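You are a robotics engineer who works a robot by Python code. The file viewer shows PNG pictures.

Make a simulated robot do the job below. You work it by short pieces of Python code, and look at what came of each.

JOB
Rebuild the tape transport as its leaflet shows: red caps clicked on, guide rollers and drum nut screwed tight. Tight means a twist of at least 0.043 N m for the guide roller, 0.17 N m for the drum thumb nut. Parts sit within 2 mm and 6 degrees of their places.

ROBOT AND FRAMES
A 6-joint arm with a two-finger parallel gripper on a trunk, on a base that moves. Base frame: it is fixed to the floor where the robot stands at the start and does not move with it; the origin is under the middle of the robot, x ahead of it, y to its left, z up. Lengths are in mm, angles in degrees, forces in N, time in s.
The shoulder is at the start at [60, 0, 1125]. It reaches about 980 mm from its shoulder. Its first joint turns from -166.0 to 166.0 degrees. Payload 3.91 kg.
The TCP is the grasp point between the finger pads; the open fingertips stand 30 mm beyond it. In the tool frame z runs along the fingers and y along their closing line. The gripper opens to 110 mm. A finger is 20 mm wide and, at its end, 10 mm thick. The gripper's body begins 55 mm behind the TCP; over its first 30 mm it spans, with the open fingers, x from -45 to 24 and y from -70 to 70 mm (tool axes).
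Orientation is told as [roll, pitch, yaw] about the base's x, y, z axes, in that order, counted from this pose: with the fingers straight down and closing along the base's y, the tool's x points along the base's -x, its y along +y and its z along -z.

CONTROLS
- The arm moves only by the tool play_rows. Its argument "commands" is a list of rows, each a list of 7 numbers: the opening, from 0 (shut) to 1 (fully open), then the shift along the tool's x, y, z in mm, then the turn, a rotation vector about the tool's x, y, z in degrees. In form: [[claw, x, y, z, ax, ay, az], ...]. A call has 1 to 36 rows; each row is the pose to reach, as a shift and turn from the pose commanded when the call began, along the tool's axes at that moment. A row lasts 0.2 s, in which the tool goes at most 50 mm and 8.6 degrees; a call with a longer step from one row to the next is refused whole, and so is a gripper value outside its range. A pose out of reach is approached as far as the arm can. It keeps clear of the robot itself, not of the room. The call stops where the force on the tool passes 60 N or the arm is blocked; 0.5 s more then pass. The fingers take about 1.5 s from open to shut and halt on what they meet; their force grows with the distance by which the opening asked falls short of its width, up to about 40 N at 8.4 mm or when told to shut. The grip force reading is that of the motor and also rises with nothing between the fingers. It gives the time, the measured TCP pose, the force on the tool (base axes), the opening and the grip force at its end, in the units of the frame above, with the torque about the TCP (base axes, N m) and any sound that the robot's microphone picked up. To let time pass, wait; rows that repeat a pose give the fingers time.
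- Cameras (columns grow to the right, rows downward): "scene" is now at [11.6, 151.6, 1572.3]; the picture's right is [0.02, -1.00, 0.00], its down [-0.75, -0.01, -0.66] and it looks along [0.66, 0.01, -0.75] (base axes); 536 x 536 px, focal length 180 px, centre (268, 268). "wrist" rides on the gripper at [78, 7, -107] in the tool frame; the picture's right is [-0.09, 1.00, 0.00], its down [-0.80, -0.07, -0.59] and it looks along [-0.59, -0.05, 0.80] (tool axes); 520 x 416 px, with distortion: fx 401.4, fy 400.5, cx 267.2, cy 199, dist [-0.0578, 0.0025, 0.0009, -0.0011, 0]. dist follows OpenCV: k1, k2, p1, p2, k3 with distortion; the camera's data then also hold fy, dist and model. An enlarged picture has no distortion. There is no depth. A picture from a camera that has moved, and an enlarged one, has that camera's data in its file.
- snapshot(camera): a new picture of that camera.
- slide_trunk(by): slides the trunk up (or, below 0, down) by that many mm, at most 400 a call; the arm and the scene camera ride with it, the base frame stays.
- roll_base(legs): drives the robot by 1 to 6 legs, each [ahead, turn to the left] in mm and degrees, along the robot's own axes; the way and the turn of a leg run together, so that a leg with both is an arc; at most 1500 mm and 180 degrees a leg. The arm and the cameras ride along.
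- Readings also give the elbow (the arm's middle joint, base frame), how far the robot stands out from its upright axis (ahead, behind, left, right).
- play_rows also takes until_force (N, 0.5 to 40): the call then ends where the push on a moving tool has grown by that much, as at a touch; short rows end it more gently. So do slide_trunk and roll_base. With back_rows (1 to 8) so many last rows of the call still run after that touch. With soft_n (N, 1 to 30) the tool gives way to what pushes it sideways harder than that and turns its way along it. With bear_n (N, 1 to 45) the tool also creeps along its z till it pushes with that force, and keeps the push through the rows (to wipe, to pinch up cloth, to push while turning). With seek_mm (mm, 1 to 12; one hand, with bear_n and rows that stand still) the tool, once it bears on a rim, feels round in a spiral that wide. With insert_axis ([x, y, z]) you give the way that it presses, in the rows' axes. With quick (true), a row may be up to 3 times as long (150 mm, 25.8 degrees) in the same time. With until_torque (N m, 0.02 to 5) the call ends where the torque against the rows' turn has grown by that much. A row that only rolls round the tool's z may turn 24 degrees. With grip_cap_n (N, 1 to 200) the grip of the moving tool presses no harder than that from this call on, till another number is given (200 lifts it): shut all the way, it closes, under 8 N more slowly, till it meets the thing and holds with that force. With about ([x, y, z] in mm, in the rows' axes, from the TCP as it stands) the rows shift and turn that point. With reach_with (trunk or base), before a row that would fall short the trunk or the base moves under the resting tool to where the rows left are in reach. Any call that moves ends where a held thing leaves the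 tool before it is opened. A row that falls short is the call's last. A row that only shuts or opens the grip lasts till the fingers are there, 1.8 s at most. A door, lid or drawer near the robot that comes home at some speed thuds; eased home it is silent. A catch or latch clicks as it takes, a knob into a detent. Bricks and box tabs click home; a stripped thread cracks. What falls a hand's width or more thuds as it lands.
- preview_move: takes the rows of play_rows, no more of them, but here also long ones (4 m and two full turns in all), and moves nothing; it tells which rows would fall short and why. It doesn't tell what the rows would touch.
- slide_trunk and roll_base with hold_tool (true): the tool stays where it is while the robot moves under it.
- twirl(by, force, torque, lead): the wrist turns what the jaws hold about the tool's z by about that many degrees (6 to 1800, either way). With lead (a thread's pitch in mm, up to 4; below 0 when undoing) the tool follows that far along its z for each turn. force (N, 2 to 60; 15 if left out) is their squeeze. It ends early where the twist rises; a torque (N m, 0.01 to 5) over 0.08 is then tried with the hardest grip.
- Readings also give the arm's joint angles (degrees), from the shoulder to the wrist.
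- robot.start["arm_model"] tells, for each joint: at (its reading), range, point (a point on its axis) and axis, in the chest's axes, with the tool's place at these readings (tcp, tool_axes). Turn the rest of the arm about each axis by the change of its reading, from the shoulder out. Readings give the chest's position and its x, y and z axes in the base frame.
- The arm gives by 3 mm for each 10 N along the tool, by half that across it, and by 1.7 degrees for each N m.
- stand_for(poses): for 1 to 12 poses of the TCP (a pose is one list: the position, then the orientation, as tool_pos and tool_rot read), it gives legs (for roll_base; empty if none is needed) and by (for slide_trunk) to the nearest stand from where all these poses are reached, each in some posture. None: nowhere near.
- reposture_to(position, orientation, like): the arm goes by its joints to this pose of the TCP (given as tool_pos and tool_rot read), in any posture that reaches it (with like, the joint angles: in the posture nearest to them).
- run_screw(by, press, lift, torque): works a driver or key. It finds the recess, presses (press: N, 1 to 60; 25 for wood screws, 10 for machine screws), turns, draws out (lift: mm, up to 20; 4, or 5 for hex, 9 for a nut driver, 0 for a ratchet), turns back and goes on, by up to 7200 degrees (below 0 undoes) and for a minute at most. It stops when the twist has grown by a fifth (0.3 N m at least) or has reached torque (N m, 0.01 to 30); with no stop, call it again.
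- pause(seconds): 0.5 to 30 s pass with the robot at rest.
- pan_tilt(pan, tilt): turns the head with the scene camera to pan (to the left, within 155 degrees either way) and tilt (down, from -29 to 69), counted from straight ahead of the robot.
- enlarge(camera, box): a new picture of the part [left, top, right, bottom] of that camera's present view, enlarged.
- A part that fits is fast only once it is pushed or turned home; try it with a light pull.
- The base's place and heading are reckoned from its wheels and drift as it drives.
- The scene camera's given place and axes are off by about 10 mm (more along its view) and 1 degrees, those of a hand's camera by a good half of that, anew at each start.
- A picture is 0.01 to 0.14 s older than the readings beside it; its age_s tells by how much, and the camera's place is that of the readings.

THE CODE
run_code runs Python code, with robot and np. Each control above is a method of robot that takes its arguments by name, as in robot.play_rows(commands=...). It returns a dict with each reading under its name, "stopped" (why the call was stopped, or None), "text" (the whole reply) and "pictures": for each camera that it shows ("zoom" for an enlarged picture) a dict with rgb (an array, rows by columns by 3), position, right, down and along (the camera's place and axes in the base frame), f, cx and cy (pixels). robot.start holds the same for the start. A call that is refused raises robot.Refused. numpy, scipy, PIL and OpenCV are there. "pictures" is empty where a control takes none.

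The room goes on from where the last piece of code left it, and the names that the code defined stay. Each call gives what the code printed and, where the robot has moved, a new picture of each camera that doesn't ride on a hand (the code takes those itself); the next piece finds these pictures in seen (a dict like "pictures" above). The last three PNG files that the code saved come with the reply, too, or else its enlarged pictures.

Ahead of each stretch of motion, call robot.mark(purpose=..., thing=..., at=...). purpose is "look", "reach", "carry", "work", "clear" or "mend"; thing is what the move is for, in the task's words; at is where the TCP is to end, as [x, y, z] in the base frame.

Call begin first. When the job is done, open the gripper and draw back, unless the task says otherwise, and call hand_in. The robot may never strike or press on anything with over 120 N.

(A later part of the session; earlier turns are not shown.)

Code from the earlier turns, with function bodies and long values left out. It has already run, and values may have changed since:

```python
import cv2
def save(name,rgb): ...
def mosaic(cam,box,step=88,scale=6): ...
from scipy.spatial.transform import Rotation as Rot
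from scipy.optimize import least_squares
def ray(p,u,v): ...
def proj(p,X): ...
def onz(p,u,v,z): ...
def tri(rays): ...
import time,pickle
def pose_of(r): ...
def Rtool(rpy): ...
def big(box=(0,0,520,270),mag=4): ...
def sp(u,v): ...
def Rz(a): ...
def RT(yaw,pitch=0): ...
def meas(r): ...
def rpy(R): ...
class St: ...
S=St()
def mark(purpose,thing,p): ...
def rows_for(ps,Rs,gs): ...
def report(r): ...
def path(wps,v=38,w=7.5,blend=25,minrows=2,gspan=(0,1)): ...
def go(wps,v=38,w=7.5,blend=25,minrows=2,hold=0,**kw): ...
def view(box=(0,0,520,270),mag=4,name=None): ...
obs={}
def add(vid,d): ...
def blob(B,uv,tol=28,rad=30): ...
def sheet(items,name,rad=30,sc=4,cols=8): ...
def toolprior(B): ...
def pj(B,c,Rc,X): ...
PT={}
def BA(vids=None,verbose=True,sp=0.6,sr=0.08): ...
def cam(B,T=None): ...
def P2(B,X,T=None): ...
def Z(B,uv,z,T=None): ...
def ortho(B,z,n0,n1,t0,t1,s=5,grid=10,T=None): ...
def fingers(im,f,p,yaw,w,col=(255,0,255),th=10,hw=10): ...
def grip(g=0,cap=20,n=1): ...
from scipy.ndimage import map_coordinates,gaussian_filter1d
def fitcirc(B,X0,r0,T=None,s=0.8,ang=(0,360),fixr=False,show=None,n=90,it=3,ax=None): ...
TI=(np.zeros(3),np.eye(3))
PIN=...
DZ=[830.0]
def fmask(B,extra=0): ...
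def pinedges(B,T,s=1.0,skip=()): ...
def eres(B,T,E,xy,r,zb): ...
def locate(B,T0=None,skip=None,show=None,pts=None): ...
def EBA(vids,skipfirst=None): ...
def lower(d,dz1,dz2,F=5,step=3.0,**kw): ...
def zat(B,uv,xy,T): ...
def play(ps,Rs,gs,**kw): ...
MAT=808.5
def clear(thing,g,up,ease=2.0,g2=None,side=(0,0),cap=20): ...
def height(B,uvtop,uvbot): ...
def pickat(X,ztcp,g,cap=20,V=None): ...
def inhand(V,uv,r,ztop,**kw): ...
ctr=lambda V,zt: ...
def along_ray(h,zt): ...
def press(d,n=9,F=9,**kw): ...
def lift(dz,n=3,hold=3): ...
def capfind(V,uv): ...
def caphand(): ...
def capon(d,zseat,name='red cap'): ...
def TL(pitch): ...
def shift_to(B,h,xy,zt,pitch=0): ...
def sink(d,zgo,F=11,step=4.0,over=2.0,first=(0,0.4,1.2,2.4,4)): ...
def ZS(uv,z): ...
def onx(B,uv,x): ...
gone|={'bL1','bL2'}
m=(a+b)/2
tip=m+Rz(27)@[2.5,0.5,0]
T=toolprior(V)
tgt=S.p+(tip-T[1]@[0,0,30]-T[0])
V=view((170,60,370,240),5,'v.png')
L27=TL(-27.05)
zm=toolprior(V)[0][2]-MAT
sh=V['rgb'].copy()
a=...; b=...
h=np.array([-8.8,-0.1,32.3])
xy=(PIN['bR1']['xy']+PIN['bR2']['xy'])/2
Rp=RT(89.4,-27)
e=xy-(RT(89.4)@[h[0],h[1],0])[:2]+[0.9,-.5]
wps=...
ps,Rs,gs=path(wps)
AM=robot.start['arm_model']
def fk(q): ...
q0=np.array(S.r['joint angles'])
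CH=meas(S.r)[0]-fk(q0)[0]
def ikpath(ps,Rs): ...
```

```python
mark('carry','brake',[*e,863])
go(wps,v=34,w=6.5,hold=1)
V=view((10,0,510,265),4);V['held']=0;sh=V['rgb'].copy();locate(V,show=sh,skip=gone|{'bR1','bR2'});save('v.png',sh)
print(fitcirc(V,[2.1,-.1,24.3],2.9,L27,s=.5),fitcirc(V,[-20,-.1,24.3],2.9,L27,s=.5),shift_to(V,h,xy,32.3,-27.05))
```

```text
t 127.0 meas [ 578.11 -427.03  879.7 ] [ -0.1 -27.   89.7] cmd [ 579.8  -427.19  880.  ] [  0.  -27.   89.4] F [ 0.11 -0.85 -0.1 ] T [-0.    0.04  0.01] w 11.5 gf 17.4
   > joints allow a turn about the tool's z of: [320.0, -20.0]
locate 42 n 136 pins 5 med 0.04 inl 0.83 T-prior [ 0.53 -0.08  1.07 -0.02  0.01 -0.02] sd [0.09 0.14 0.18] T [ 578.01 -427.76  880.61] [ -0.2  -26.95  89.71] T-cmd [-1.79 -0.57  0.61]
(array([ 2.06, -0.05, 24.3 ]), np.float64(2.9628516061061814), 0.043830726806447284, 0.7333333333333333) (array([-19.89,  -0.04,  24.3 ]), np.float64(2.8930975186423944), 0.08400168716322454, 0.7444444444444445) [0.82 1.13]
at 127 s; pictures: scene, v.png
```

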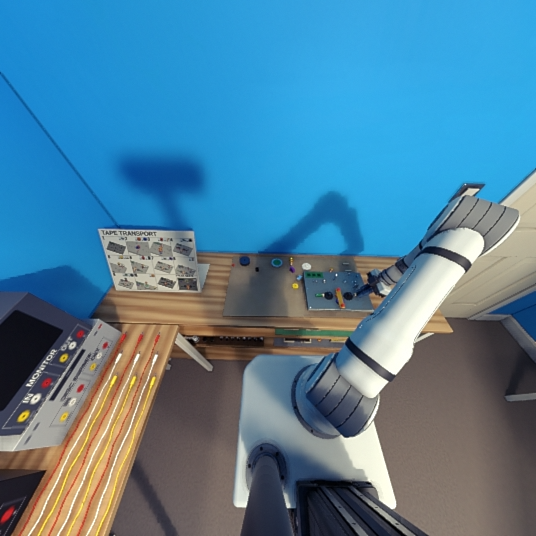

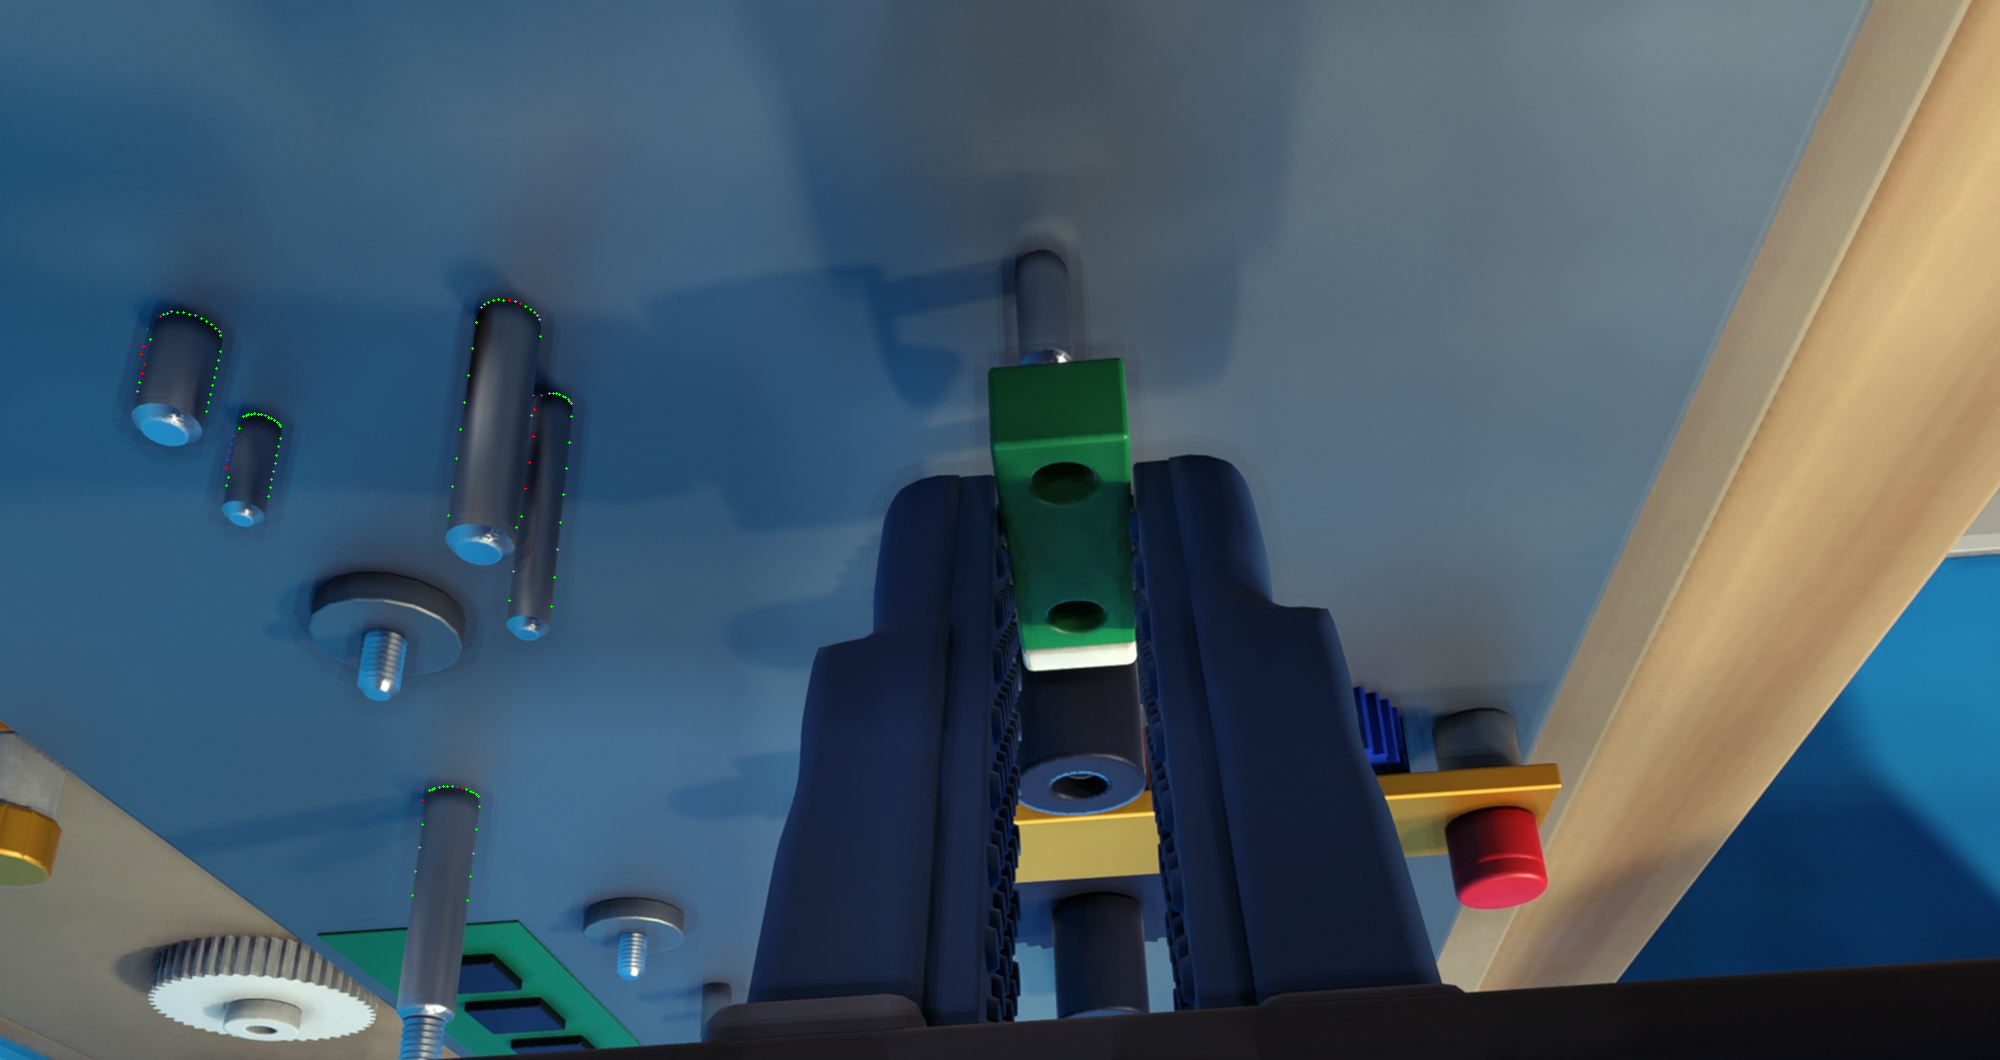

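```python
add(V['id'],dict(hRb=(165,432),hRs=(242,519),pinch=(479,552),capstan=(526,632),gR=(376,694),gL=(630,976)))
obs['o_reelR']={0:obs['o_reelR'][0],1:obs['o_reelR'][1]}
vids=[0,1,2,3,4,5,12,13,16,17,20,29,34,38,V['id']]
t0=time.time();EBA(vids);print(time.time()-t0)
for k,q in PIN.items(): print(k,q['xy'],round(q['top']-DZ[0],2),round(q['r'],2))
for k in('gL','gR','drum','postB','postF','scrL','scrR','scrFL'): print(k,PT[k])
xy=(PIN['bR1']['xy']+PIN['bR2']['xy'])/2
a=fitcirc(V,[2.1,-.1,24.3],2.9,L27,s=.5);b=fitcirc(V,[-20,-.1,24.3],2.9,L27,s=.5);print(a,b)
print(fitcirc(V,[*PIN['bR2']['xy'],DZ[0]],2.5,ang=(200,340),fixr=True,s=.7),shift_to(V,(a[0]+b[0])/2,xy,32.3,-27.05),V['T'][0],rpy(V['T'][1]))
```

```text
HE [  76.08    2.1  -107.76] [-0.65  0.14  0.03] deck 829.8063319787749 sd [0.27 0.2  0.47 0.04 0.06 0.07 0.12 0.17 0.42]
view 0 395 0.033 T-prior [-0.19 -0.21  0.17] T-cmd [-0.44 -0.32  0.14] [-0.09  0.1   0.01]
view 1 181 0.028 T-prior [ 0.06  0.77 -0.56] T-cmd [-0.93 -0.23  0.1 ] [-0.08  0.13  0.09]
view 2 0  T-prior [-0.35  1.28 -0.07] T-cmd [ 0.32  0.36 -0.4 ] [-0.01  0.04  0.1 ]
view 3 0  T-prior [ 0.05 -0.35 -0.88] T-cmd [ 0.56 -0.26 -0.76] [0.04 0.11 0.18]
view 4 347 0.031 T-prior [-0.62 -0.5   0.35] T-cmd [-0.66  0.1   0.75] [-0.1   0.25  0.01]
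view 5 206 0.034 T-prior [ 0.66 -0.27 -0.38] T-cmd [-0.91 -0.57  0.39] [-0.12  0.26  0.11]
view 12 105 0.047 T-prior [ 0.08 -0.36  0.45] T-cmd [-1.39  0.54  0.62] [-0.03 -0.    0.11]
view 13 84 0.031 T-prior [-0.13  0.56  0.26] T-cmd [-1.31  0.57 -0.34] [-0.08 -0.08  0.14]
view 16 185 0.038 T-prior [-0.56  0.54  0.41] T-cmd [-1.3   0.55  0.93] [-0.25 -0.05  0.11]
view 17 140 0.038 T-prior [ 0.49 -0.55 -0.5 ] T-cmd [-1.5   0.57 -0.11] [-0.23  0.02  0.05]
view 20 301 0.031 T-prior [ 0.13 -0.03  0.08] T-cmd [-1.65  0.53  0.06] [-0.18  0.05 -0.18]
view 29 82 0.043 T-prior [-0.18 -0.59  0.68] T-cmd [-2.61  1.08  0.09] [ 0.07  0.08 -0.05]
view 34 162 0.03 T-prior [ 0.43 -0.24 -0.24] T-cmd [-1.31  0.88 -0.99] [-0.13 -0.05  0.04]
view 38 60 0.028 T-prior [-0.34  0.11 -0.15] T-cmd [-0.53  0.98 -0.54] [-0.03 -0.08  0.04]
view 42 136 0.033 T-prior [ 0.48 -0.17  0.41] T-cmd [-1.84 -0.66 -0.06] [ 0.01 -0.22  0.22]
45.22548151016235
pBlue [ 550.06 -327.37] 10.88 3.0
pOrange [ 581.67 -327.74] 10.88 3.03
reelR [ 579.58 -373.8 ] 25.67 2.96
reelL [ 580.64 -281.59] 25.65 2.98
bR1 [ 579.17 -406.84] 12.56 2.47
bR2 [ 578.93 -428.86] 12.56 2.47
bL1 [ 581.04 -248.54] 12.51 2.56
bL2 [ 581.22 -226.53] 12.53 2.5
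pinch [ 631.01 -428.44] 26.82 2.95
capstan [ 631.14 -415.93] 27.62 1.96
hRb [ 662.01 -430.81] 11.71 2.97
hRs [ 662.17 -416.77] 11.69 1.95
hLb [ 661.24 -235.46] 11.66 2.96
hLs [ 661.38 -221.45] 11.65 2.0
yel [ 709.38 -411.28] 15.52 2.98
drumS [ 678.22 -328.77] 32.19 3.97
gL [ 665.77 -276.51  841.58]
gR [ 664.66 -380.74  841.59]
drum [ 678.22 -328.77  877.48]
postB [ 604.18 -327.95  852.44]
postF [ 521.88 -327.08  852.43]
scrL [ 621.84 -187.82  830.04]
scrR [ 618.77 -468.61  830.05]
scrFL [ 522.   -186.79  830.05]
(array([ 2.04, -0.09, 24.3 ]), np.float64(2.9596071430478608), 0.045022359651139876, 0.7555555555555555) (array([-19.88,  -0.07,  24.3 ]), np.float64(2.884408263207542), 0.08070922171891382, 0.7333333333333333)
(array([ 579.12, -428.91,  829.81]), 2.5, 0.030112163958487592, 0.7333333333333333) [0.82 1.09] [ 577.97 -427.85  879.94] [ -0.25 -27.01  89.73]
at 127 s; pictures: none, as the robot has not moved
```

```python
MAT=808.6
def sink(d,zgo,F=11,step=4.0,over=2.0,first=(0,0.4,1.2,2.4,4),R=None):
    ps=[S.p+[d[0],d[1],-z] for z in first];z=first[-1]
    while z<zgo+over-1e-6:
        z=min(z+(step if 9<z<zgo-5 else 2.2),zgo+over);ps.append(S.p+[d[0],d[1],-z])
    ps.append(ps[-1])
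    return play(ps,[S.R if R is None else R]*len(ps),[S.g]*len(ps),until_force=F)
sink((0.85,1.05),17.8,over=1.5,first=(1,2,3.2,4.6,6),R=RT(89.15,-27))
V=view((10,0,510,265),4);locate(V,skip=gone|{'bR1','bR2'});save('v.png',V['rgb'][200:900,700:1500])
```

```text
t 129.1 meas [ 579.4  -425.68  876.1 ] [ -0.1 -26.9  89. ] cmd [ 580.65 -426.14  876.1 ] [  0.   -27.    89.15] F [-1.58 -0.41  1.7 ] T [-0.01  0.02  0.04] w 11.5 gf 17.4
   > joints allow a turn about the tool's z of: [320.0, -20.0]
   > stopped in row 8: the force on the tool changed by as much as was asked; the commanded pose now lies on the row's line, as far along as the tool got
locate 43 n 134 pins 5 med 0.022 inl 0.9 T-prior [ 0.17 -0.76 -0.2   0.01 -0.    0.05] sd [0.08 0.13 0.16] T [ 579.33 -427.33  875.99] [ -0.17 -26.89  89.11] T-cmd [-1.33 -1.2  -0.11]
at 129 s; pictures: scene, v.png
```

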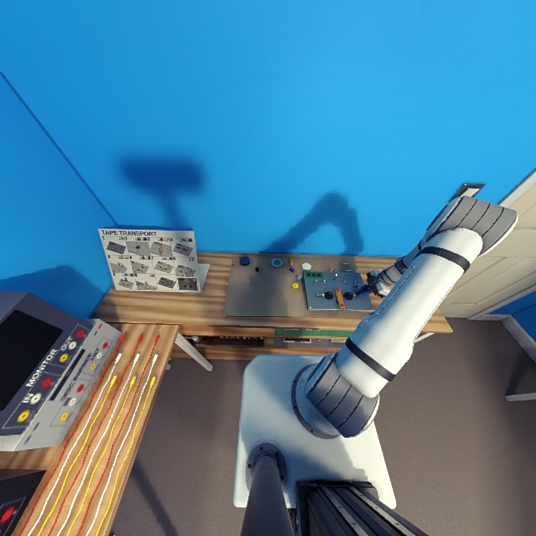

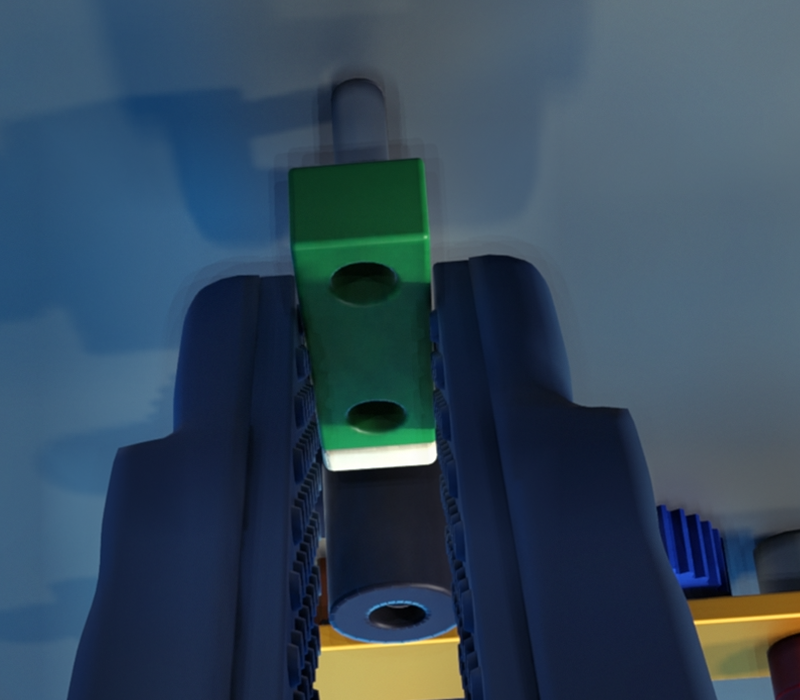

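```python
def edge_u(B,u,v,rad=8,hv=4):
    p=np.sqrt(B['rgb'][v-hv:v+hv+1,u-rad-3:u+rad+4].astype(float)+4).mean(0);x=np.arange(0,len(p)-1,.1)
    p=np.stack([np.interp(x,np.arange(len(p)),p[:,c]) for c in range(3)],1);g=np.abs(gaussian_filter1d(p[:,1]-(p[:,0]+p[:,2])/2,8,order=1))[30:-30]
    return u-rad+g.argmax()*.1
def wid(B,ul,ur,v1,v2,zt,T,x):
    l=edge_u(B,ul,v1);r_=edge_u(B,ur,v2);c,Rc=cam(B,T);o=[]
    for uv in((l,v1),(r_,v2)):
        d=Rc@[(uv[0]-B['cx'])/B['f'],(uv[1]-B['cy'])/B['f'],1];o.append(c+d*(x-c[0])/d[0])
    return l,r_,o[0],o[1],o[1][1]-o[0][1]
print(wid(S.views[37],358,553,285,272,0,TI,11.5),wid(S.views[38],999,1129,472,463,0,TI,11.5))
for x in(8.2,7.0):
    print(x,wid(S.views[41],436,606,210,198,0,L27,x),wid(S.views[42],990,1127,405,397,0,L27,x),wid(V,990,1127,405,397,0,L27,x))
Vz=view((230,70,330,180),6);save('v.png',cv2.resize(Vz['rgb'],None,fx=1.6,fy=1.6,interpolation=cv2.INTER_CUBIC))
```

```text
(np.float64(357.3), np.float64(551.7), array([11.5 , -6.  , 27.23]), array([11.5 ,  5.84, 26.77]), np.float64(11.837763591582949)) (np.float64(999.2), np.float64(1127.1), array([11.5, -5.9, 26.8]), array([11.5 ,  5.76, 26.44]), np.float64(11.660174055021482))
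8.2 (np.float64(436.2), np.float64(606.9), array([ 8.2 , -5.85, 28.16]), array([ 8.2 ,  5.79, 27.93]), np.float64(11.642995307041165)) (np.float64(988.9), np.float64(1125.8), array([ 8.2 , -5.85, 28.48]), array([ 8.2 ,  5.82, 28.08]), np.float64(11.67154678965397)) (np.float64(989.0), np.float64(1126.0), array([ 8.2 , -5.84, 28.48]), array([ 8.2 ,  5.84, 28.08]), np.float64(11.679861769605768))
7.0 (np.float64(436.2), np.float64(606.9), array([ 7.  , -5.94, 29.15]), array([ 7.  ,  5.83, 28.92]), np.float64(11.77169716102004)) (np.float64(988.9), np.float64(1125.8), array([ 7.  , -5.94, 29.47]), array([ 7.  ,  5.87, 29.07]), np.float64(11.800564252172503)) (np.float64(989.0), np.float64(1126.0), array([ 7.  , -5.93, 29.47]), array([ 7.  ,  5.88, 29.06]), np.float64(11.808971146043994))
at 129 s; pictures: v.png
```

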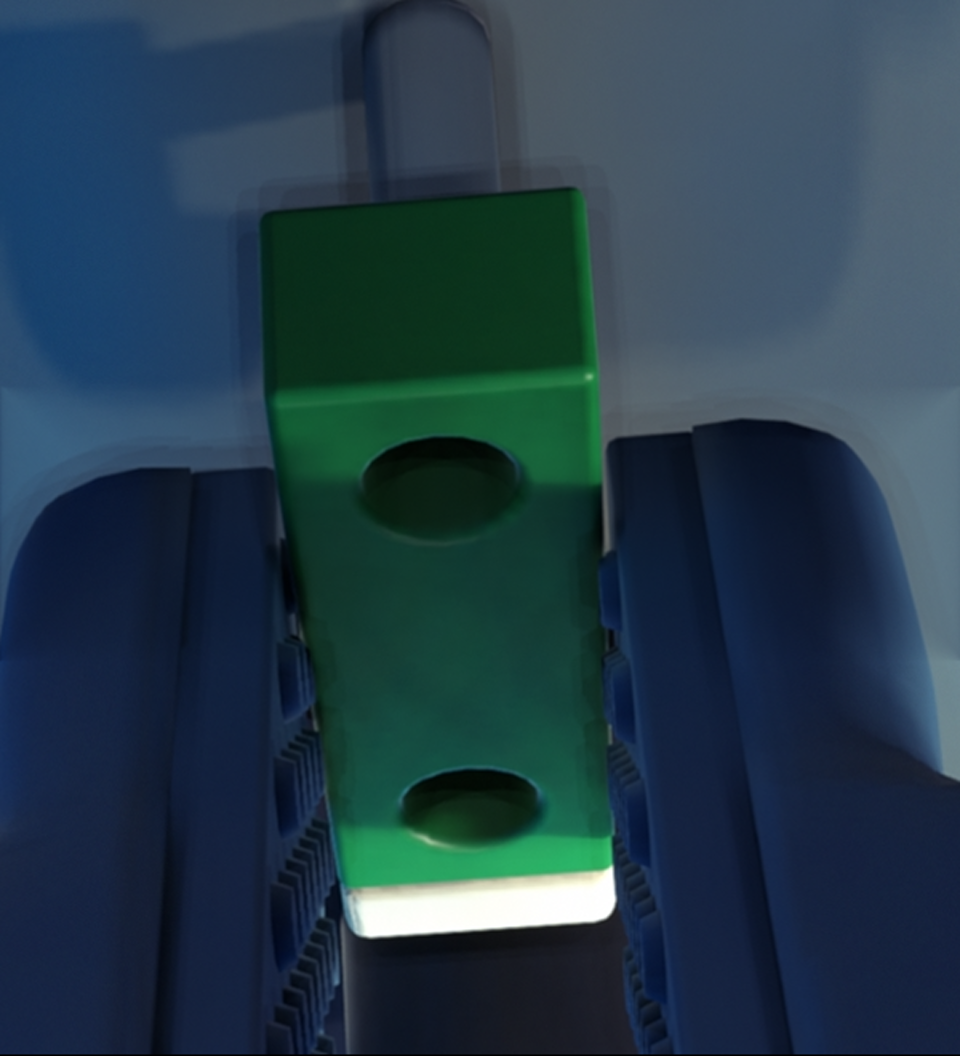

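```python
ax=[float(x) for x in S.R.T@[0,0,-1.]];print(ax)
press((-0.55,-0.55),4,F=9,seek_mm=2,insert_axis=ax)
V=view((10,0,510,265),4);locate(V,skip=gone|{'bR1','bR2'});save('v.png',V['rgb'][200:900,700:1500])
```

```text
[0.45399049973954675, 0.0, 0.8910065241883678]
t 136.4 meas [ 578.34 -428.51  864.3 ] [ -0.3 -27.5  90. ] cmd [ 578.34 -428.51  864.3 ] [ -0.3 -27.5  90. ] F [-0.08  3.67  1.1 ] T [ 0.08  0.   -0.01] w 11.5 gf 17.1
   > mean force: [-0.27, -0.13, 6.68]
   > joints allow a turn about the tool's z of: [320.0, -20.0]
   > the tool went since the first touch: [0.4, -0.9, 0.0]
   > stopped in row 4: it sank and bears again, or is held from two sides; the commanded pose is now the measured one
locate 45 n 129 pins 5 med 0.021 inl 0.95 T-prior [0.18 0.67 0.04 0.02 0.   0.02] sd [0.08 0.13 0.15] T [ 578.93 -428.57  863.78] [ -0.36 -27.43  90.08] T-cmd [ 0.6  -0.06 -0.52]
at 136 s; pictures: scene, v.png
```

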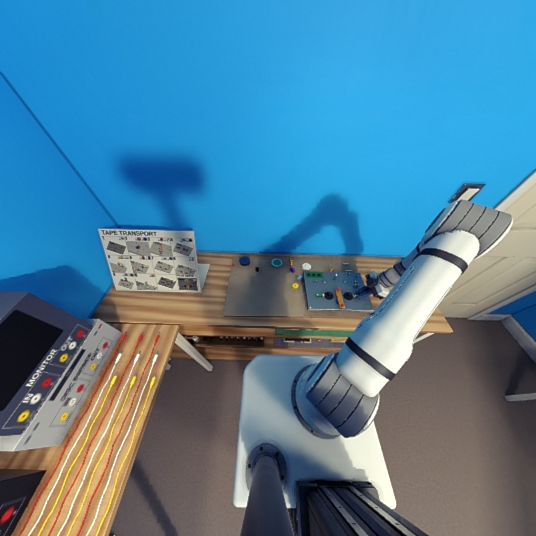

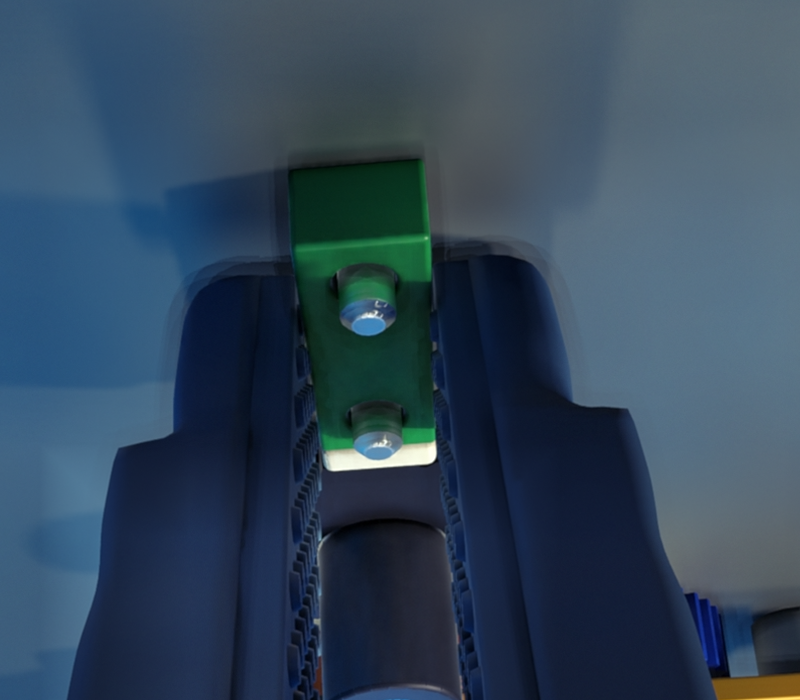

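```python
gone|={'bR1','bR2'}
print('white pin',ZS((1646,365),845.3),'yel',ZS((1549,343),845.3))
clear('brake',20,42,ease=0)
X=np.array([644.3,-132.2]);mark('reach','yellow gear',[*X,841])
go([([600,-370,932],RT(68,-20),28),([638,-150,922],RT(3,0),38),([*X,893],RT(0),38)],hold=1)
V=view((110,0,430,265),4,'v.png');Vh=V
```

```text
white pin [ 696.49 -448.96  845.3 ] yel [ 707.6  -410.74  845.3 ]
t 138.1 meas [ 577.81 -428.23  905.2 ] [ -0.3 -27.4  90.1] cmd [ 578.34 -428.51  906.3 ] [ -0.3 -27.5  90. ] F [-0.17  0.32 -0.1 ] T [-0.    0.01  0.  ] w 20.6 gf 0.1
   > joints allow a turn about the tool's z of: [320.0, -20.0]
t 141.9 meas [ 643.07 -131.49  892.6 ] [-0.5  0.1  0. ] cmd [ 644.3 -132.2  893. ] [0. 0. 0.] F [-1.24  0.44  0.6 ] T [-0.    0.01  0.01] w 38.1 gf 0.0
   > joints allow a turn about the tool's z of: [170.0, -170.0]
at 142 s; pictures: scene, v.png
```

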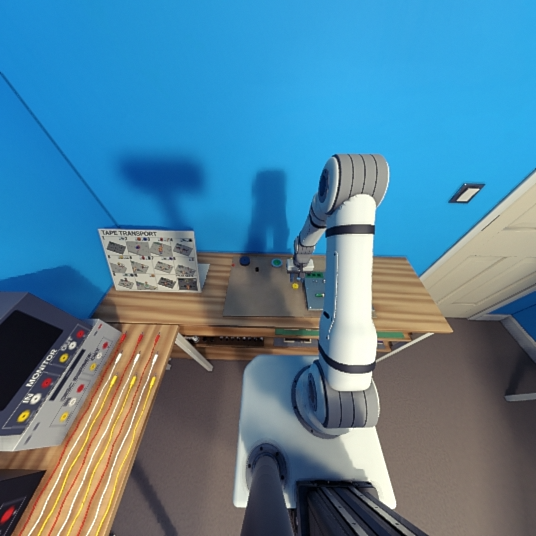

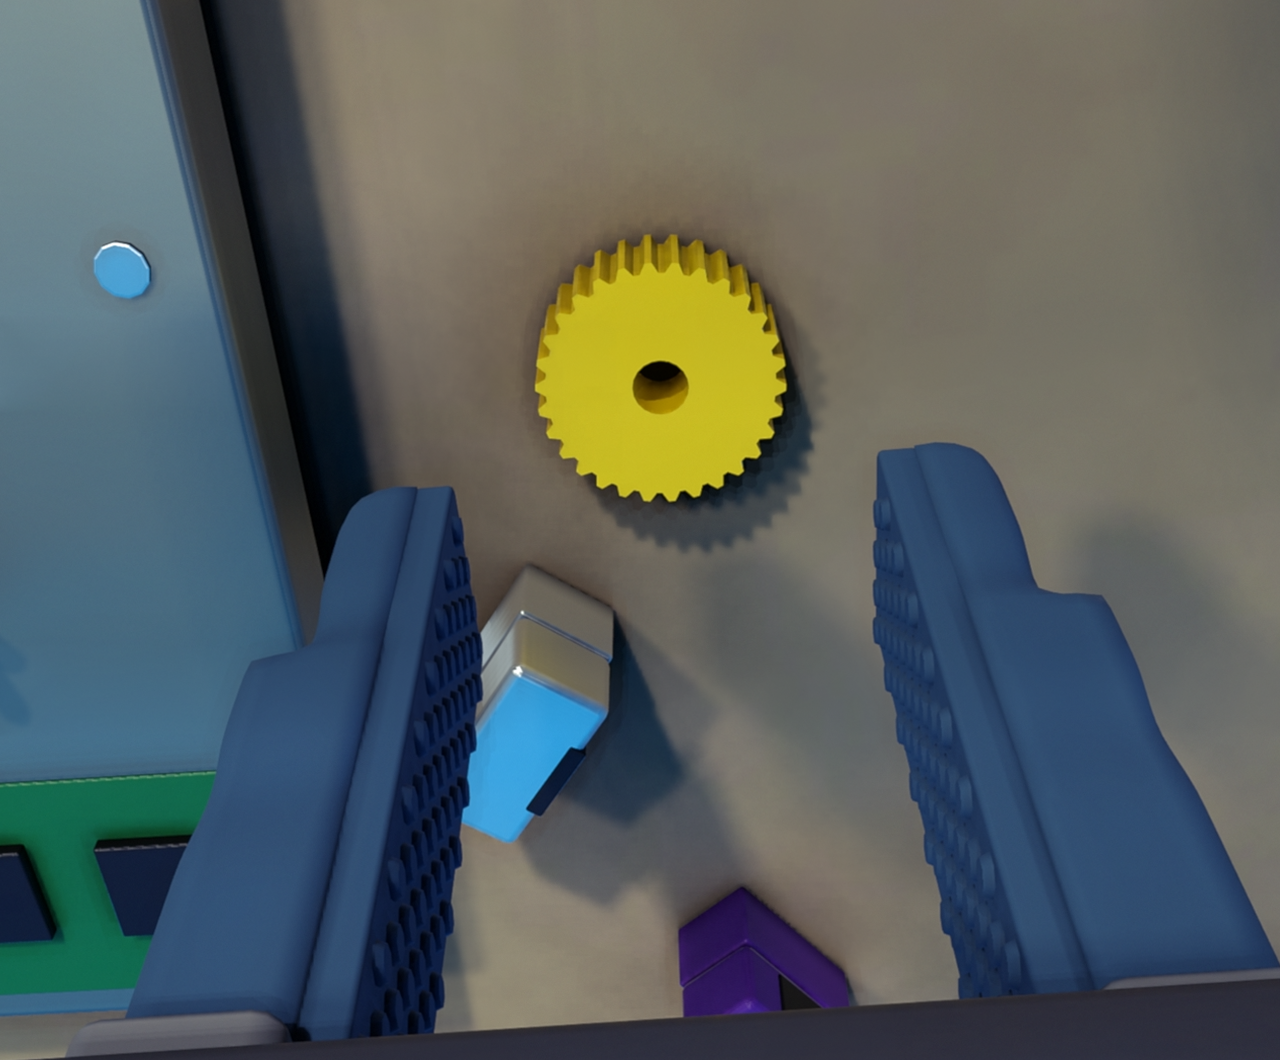

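```python
Vy=V
def resync(V): S.R=(V.get('T') or toolprior(V))[1]
def pickat(X,ztcp,g,cap=20,R=None,V=None):
    T=(V or Vh).get('T') or toolprior(V or Vh)
    tgt=S.p+(np.array([X[0],X[1],ztcp])-T[0])
    go([(tgt,R,g)],v=22);return grip(0,cap)
print(rpy(toolprior(V)[1]),toolprior(V)[0]-S.p,'h',height(V,(672,263),(673,235)),Z(V,(122,270),PT['scrL'][2]),PT['scrL'])
X,rr,_,_=fitcirc(V,Z(V,(660.5,387),MAT+10),3.3);print(X,rr,np.linalg.norm(Z(V,(535,378),MAT+10)-Z(V,(787,380),MAT+10)))
resync(V);pickat(X,841,37,R=RT(0))
V=view((170,80,370,240),5);Vg=V
zm=toolprior(V)[0][2]-MAT;a=fitcirc(V,[0,0,zm-10],3.3,TI,s=1.5);print(zm,a)
xy=PIN['yel']['xy'];e=xy+[1,-.5]
mark('carry','yellow gear',[*e,862.5])
go([([646,-136,895],None,0),([680,-230,930],None,0),([700,-385,932],None,0),([*e,922],None,0),([*e,905],None,0)],hold=1)
V=view((10,0,510,265),4);V['held']=16;sh=V['rgb'].copy();locate(V,show=sh);save('v.png',sh)
```

```text
[-0.46  0.1   0.13] [-0.71  0.71 -0.59] h 9.717540030877785 [ 621.45 -188.45  830.04] [ 621.84 -187.82  830.04]
[ 644.31 -132.46  818.6 ] 3.2875149137086757 29.89098385660861
t 143.4 meas [ 645.   -132.75  840.4 ] [ 0.2  0.1 -0.3] cmd [ 645.02 -133.17  841.59] [ 0.  0. -0.] F [-0.45  0.01  0.4 ] T [-0.02  0.02  0.  ] w 37.7 gf 0.0
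   > joints allow a turn about the tool's z of: [170.0, -170.0]
t 144.3 meas [ 645.36 -132.72  840.  ] [ 0.2  0.1 -0.3] cmd [ 645.02 -133.17  841.59] [ 0.  0. -0.] F [1.05 0.69 0.8 ] T [ 0.01 -0.    0.02] w 28.6 gf 17.2
   > mean force: [0.06, 0.12, -0.05]
   > joints allow a turn about the tool's z of: [170.0, -170.0]
31.904695807727762 (array([ 0.96, -0.09, 21.9 ]), np.float64(3.305743531929567), 0.01007166628756706, 1.0)
t 147.1 meas [ 710.37 -411.38  902.8 ] [ 0.2  0.1 -0.3] cmd [ 710.38 -411.78  905.  ] [ 0.  0. -0.] F [ 0.35 -0.19  0.2 ] T [0. 0. 0.] w 28.6 gf 17.5
   > joints allow a turn about the tool's z of: [200.0, -140.0]
locate 48 n 32 pins 2 med 0.053 inl 0.81 T-prior [ 0.02 -0.17  0.07  0.02  0.02 -0.03] sd [0.11 0.1  0.22] T [ 710.26 -411.33  903.03] [ 0.1   0.14 -0.2 ] T-cmd [-0.12  0.45 -1.97]
at 147 s; pictures: scene, v.png
```

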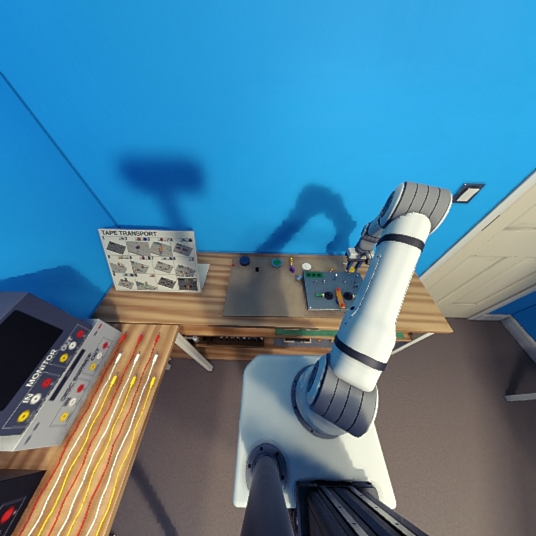

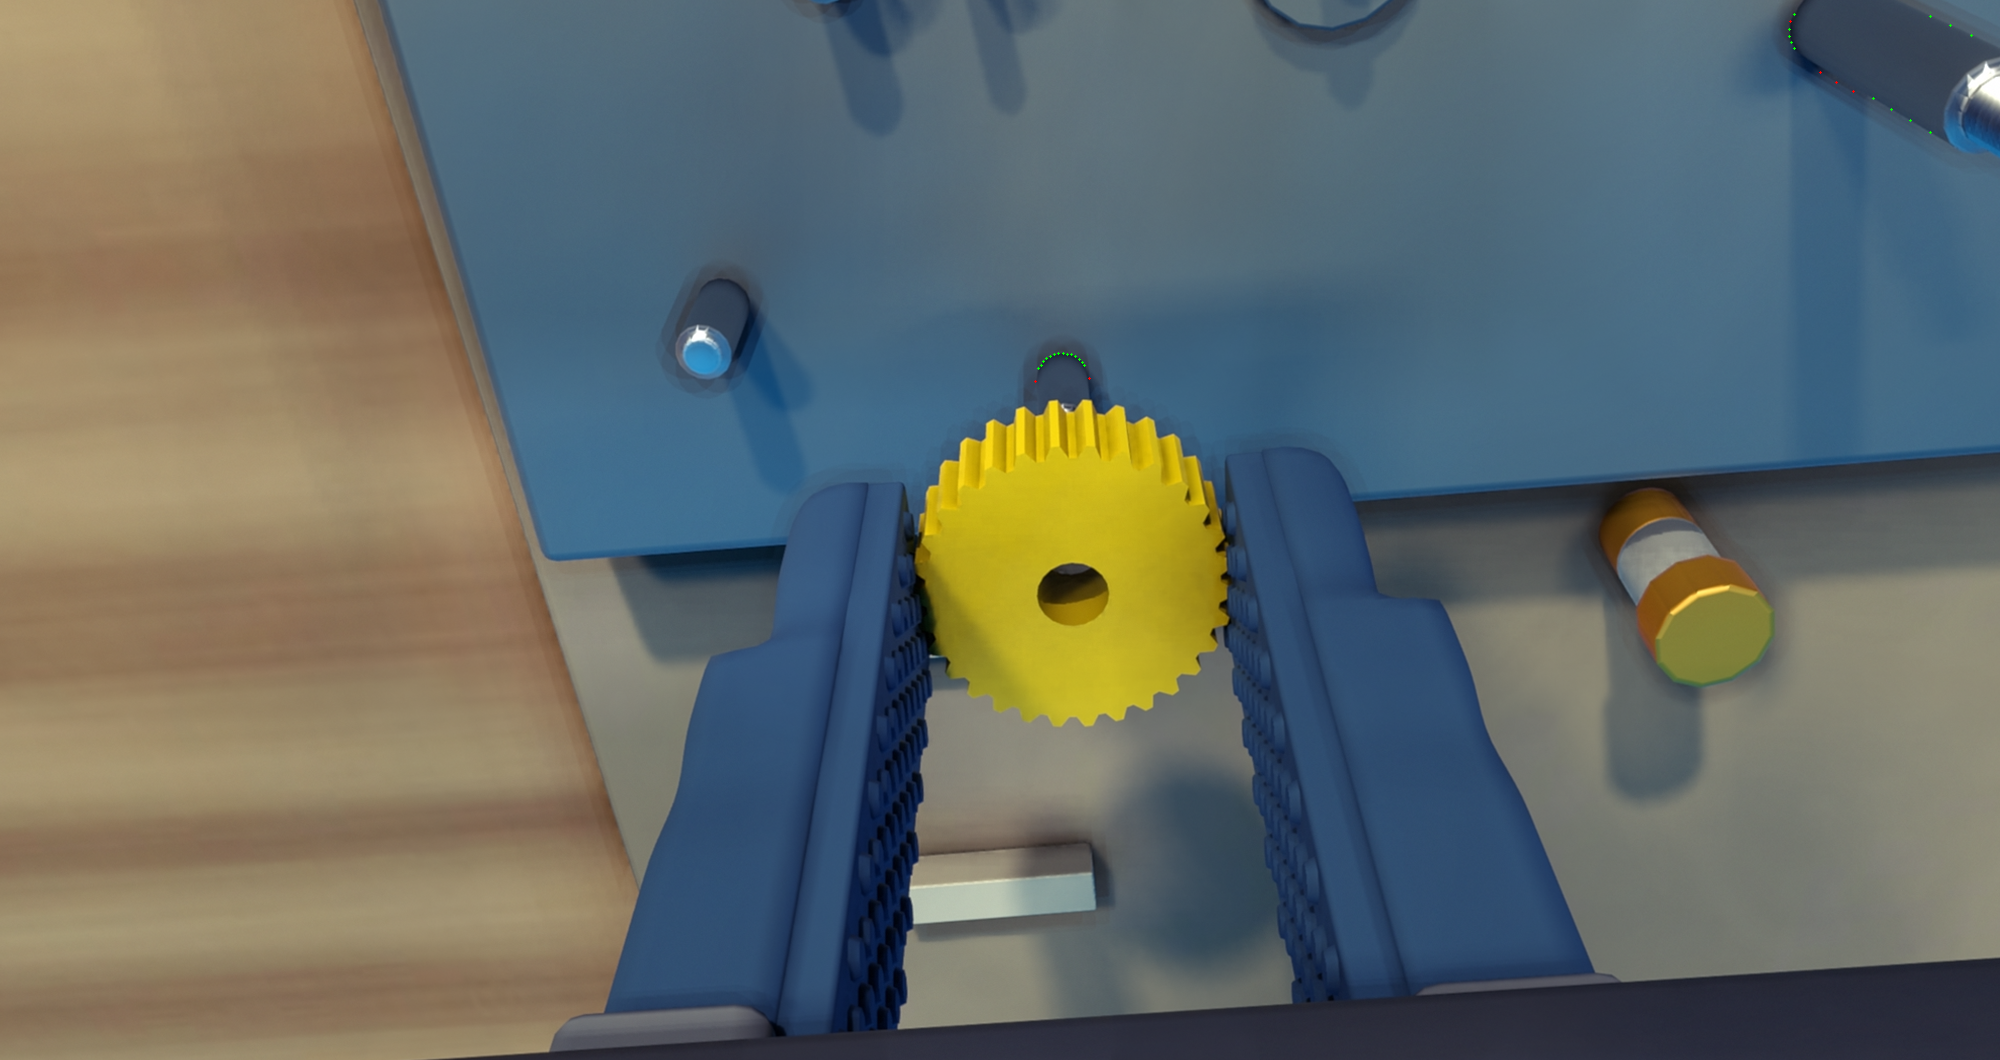

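```python
w=fitcirc(V,[696.5,-449,DZ[0]],3,ang=(110,230),fixr=True,s=2)[0];w=fitcirc(V,w,3,ang=(110,230),fixr=True,s=.6);print(w,zat(V,(701,357),w[0][:2],V['T']))
PIN['white']=dict(xy=w[0][:2].copy(),top=DZ[0]+15.5,r=2.98);PT['white']=np.array([*w[0][:2],DZ[0]+15.5]);add(V['id'],dict(white=(701,357),o_guide2=(1714,637),w2c=(1096,908),w2d=(1093,873)))
print(P2(V,np.array([PT[k] for k in('o_guide2','w2c','w2d')])))
h=along_ray(a[0],22.1);d=shift_to(V,h,xy,32.1);print(h,d)
go([(S.p+[d[0],d[1],-22.5],None,0)],v=14)
press((0,0),12,F=8)
gone.add('yel')
V=view((10,0,510,265),4);V['held']=16;locate(V);save('v.png',V['rgb'][200:900,500:1500])
```

```text
(array([ 696.95, -449.21,  829.81]), 3, 0.019875242640338575, 1.0) [ 696.91 -449.27  845.74]
[[1717.21  634.5 ]
 [1098.06  908.62]
 [1095.44  873.1 ]]
[ 0.85 -0.09 22.1 ] [0.04 0.09]
t 148.2 meas [ 710.63 -411.52  880.7 ] [ 0.2  0.1 -0.3] cmd [ 710.42 -411.7   882.5 ] [ 0.  0. -0.] F [-0.41 -0.12 -0.5 ] T [-0.02 -0.01  0.01] w 28.6 gf 17.4
   > joints allow a turn about the tool's z of: [200.0, -140.0]
t 150.8 meas [ 709.78 -411.63  861.9 ] [ 0.2  0.1 -0.3] cmd [ 710.42 -411.7   861.9 ] [ 0.  0. -0.] F [-2.3  1.   7.2] T [ 0.03  0.08 -0.03] w 28.6 gf 17.6
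   > mean force: [-1.03, -0.33, 3.07]
   > joints allow a turn about the tool's z of: [200.0, -140.0]
locate 49 n 56 pins 4 med 0.075 inl 0.64 T-prior [-0.04 -0.23  0.93  0.01  0.   -0.02] sd [0.08 0.06 0.15] T [ 709.33 -411.51  863.47] [ 0.15  0.15 -0.26] T-cmd [-1.09  0.19  1.57]
at 151 s; pictures: scene, v.png
```

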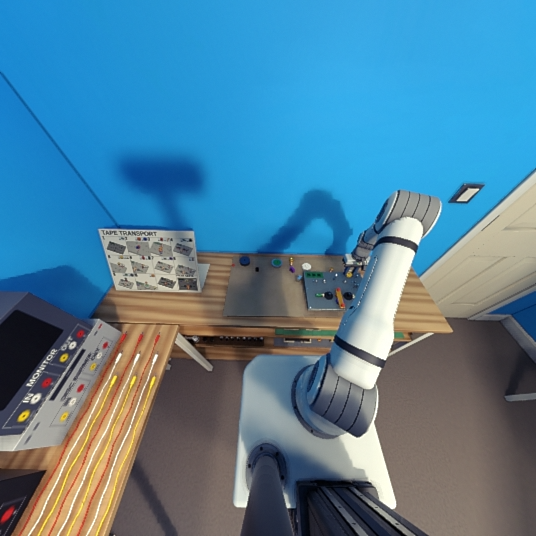

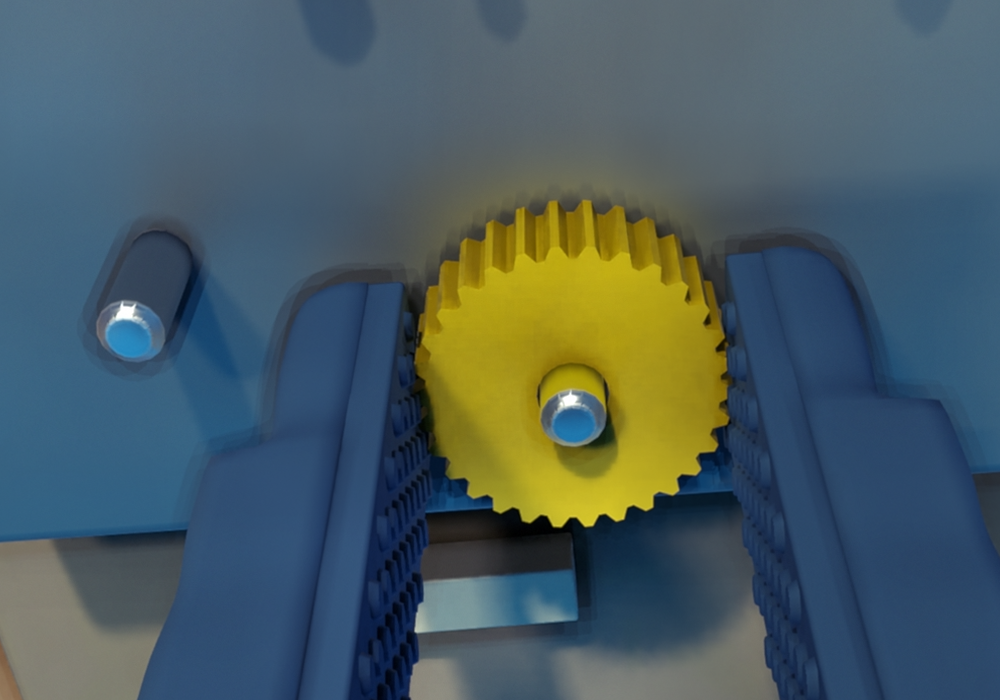

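```python
pts=dict(white=(628,540),yel=(1073,624));locate(V,skip=gone|{'hRb','hRs'},pts=pts)
clear('yellow gear',35,45,ease=2.5)
X=np.array([775.2,-205.2]);mark('reach','white gear',[*X,849.5])
go([([735,-365,926],None,30),([772,-230,922],None,25),([*X,895],None,25)],hold=1)
V=view((110,0,430,265),4,'v.png');Vh=V
```

```text
locate 49 n 23 pins 2 med 0.162 inl 0.39 T-prior [ 0.41  0.15  0.39  0.01 -0.01 -0.01] sd [0.1  0.07 0.15] T [ 709.78 -411.12  862.93] [ 0.15  0.14 -0.25] T-cmd [-0.64  0.58  1.03]
t 152.6 meas [ 709.8  -410.96  905.6 ] [ 0.2  0.1 -0.3] cmd [ 710.42 -411.7   909.4 ] [ 0.  0. -0.] F [-0.45 -0.21  0.9 ] T [ 0.01 -0.04 -0.01] w 34.7 gf 0.1
   > joints allow a turn about the tool's z of: [200.0, -140.0]
t 155.0 meas [ 775.58 -204.74  897.  ] [ 0.3 -0.1 -0.3] cmd [ 775.2 -205.2  895. ] [ 0.  0. -0.] F [-0.78  1.09 -0.5 ] T [ 0.    0.02 -0.01] w 25.5 gf 0.1
   > joints allow a turn about the tool's z of: [180.0, -160.0]
at 155 s; pictures: scene, v.png
```

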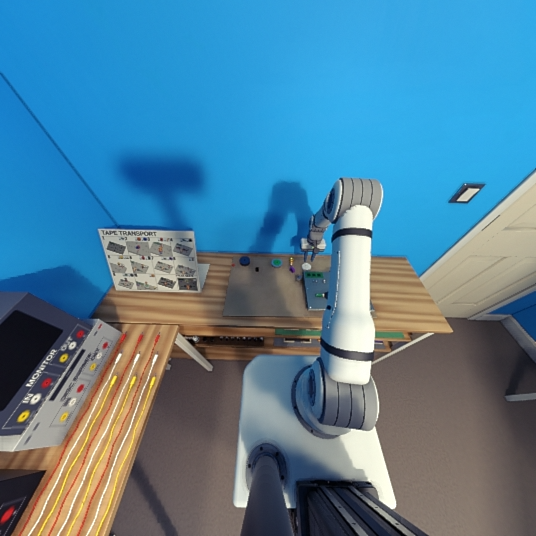

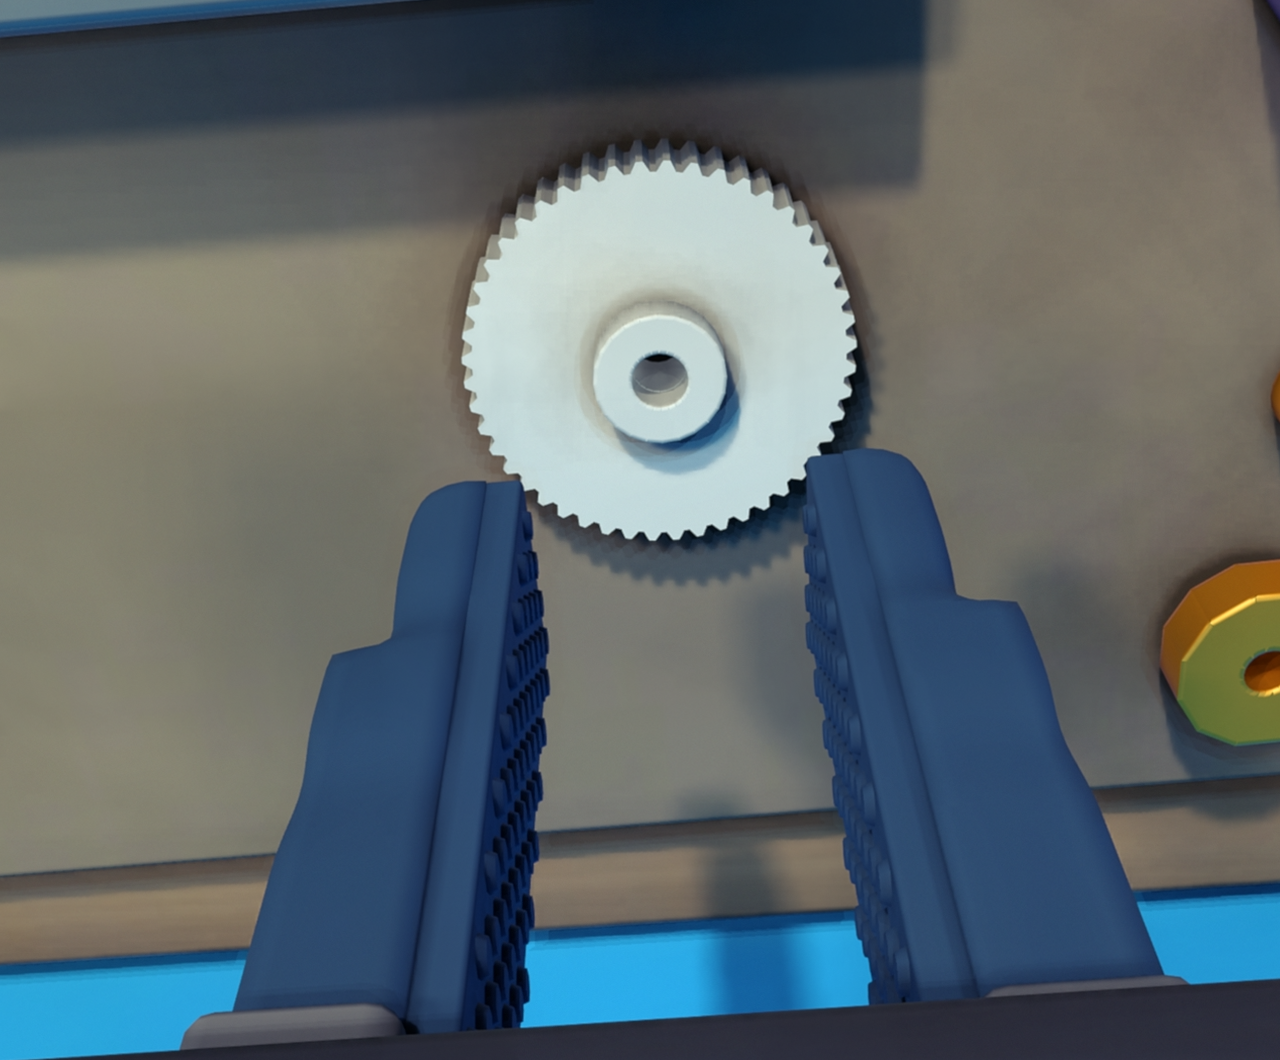

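```python
print(toolprior(V)[0]-S.p,rpy(toolprior(V)[1]))
hd=height(V,(667,161),(665,138));print('disc',hd)
a,b=Z(V,(461,363),MAT+10),Z(V,(857,349),MAT+10);c1,c2=Z(V,(667,161),MAT+10),Z(V,(665,540),MAT+10);print(a,b,c1,c2,np.linalg.norm(a-b))
cc=np.array([(c1[0]+c2[0])/2,(a[1]+b[1])/2]);print(cc,zat(V,(660,380),cc,None)-[0,0,MAT])
for hh in(14,15,16):print(fitcirc(V,Z(V,(660,380),MAT+hh),3.3),fitcirc(V,Z(V,(660,380),MAT+hh),7.9,s=.5))
print(fitcirc(V,[*cc,MAT+10],8,ang=(130,230),fixr=True,s=.6))
```

```text
[-0.19  0.14  1.81] [ 0.28 -0.04 -0.19]
disc 9.262572898755366
[ 772.35 -228.78  818.6 ] [ 775.18 -181.17  818.6 ] [ 751.26 -202.21  818.6 ] [ 798.58 -206.17  818.6 ] 47.689208490496874
[ 774.92 -204.98] [ 774.92 -205.02   14.5 ]
(array([ 775.13, -205.09,  822.6 ]), np.float64(3.3428310754356283), 0.02016326767919363, 0.9888888888888889) (array([ 775.1 , -205.04,  822.6 ]), np.float64(7.949360641254299), 0.02956446933920498, 0.9222222222222223)
(array([ 774.71, -205.08,  823.6 ]), np.float64(3.323849222553004), 0.02029563822296243, 0.9888888888888889) (array([ 774.68, -205.03,  823.6 ]), np.float64(7.904516300591175), 0.028505172892627773, 0.9222222222222223)
(array([ 774.29, -205.07,  824.6 ]), np.float64(3.3057166344273035), 0.020334064310377542, 0.9888888888888889) (array([ 774.26, -205.02,  824.6 ]), np.float64(7.861341817112563), 0.029668227866440855, 0.9222222222222223)
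(array([ 775.09, -204.74,  818.6 ]), 8, 0.1140662947099993, 0.5444444444444444)
at 155 s; pictures: none, as the robot has not moved
```

```python
S.R=Rot.from_euler('xyz',[0.22,0,-0.22],degrees=True).as_matrix()@S.R
pickat([774.9,-205.0],849.7,24,cap=22,R=RT(0))
V=view((150,50,390,240),5,'g.png');Vg=V
zm=toolprior(V)[0][2]-MAT;a=fitcirc(V,[0,0,zm-14.7],3.3,TI,s=1.5);b=fitcirc(V,a[0],7.9,TI,s=.5,ang=(-50,50,130,230));print(zm,a,b)
```

```text
t 156.6 meas [ 773.77 -205.81  850.3 ] [ 0.3 -0.1  0.3] cmd [ 775.09 -205.14  847.89] [-0.  0.  0.] F [-0.25  0.81 -0.2 ] T [0.01 0.   0.01] w 24.3 gf 0.1
   > joints allow a turn about the tool's z of: [170.0, -160.0]
t 157.9 meas [ 774.57 -204.31  849.1 ] [-0.2  0.  -0.2] cmd [ 775.09 -205.14  847.89] [-0.  0.  0.] F [-0.26  0.14  0.6 ] T [0.03 0.03 0.  ] w 14.8 gf 19.1
   > mean force: [-0.06, -0.18, 0.4]
   > joints allow a turn about the tool's z of: [170.0, -160.0]
41.465853660309904 (array([ 0.  , -0.16, 26.77]), np.float64(3.354361490633064), 0.07090751216160651, 0.6555555555555556) (array([-0.09, -0.02, 26.77]), np.float64(7.94194687652055), 0.011964906166939127, 0.95)
at 158 s; pictures: scene, g.png
```

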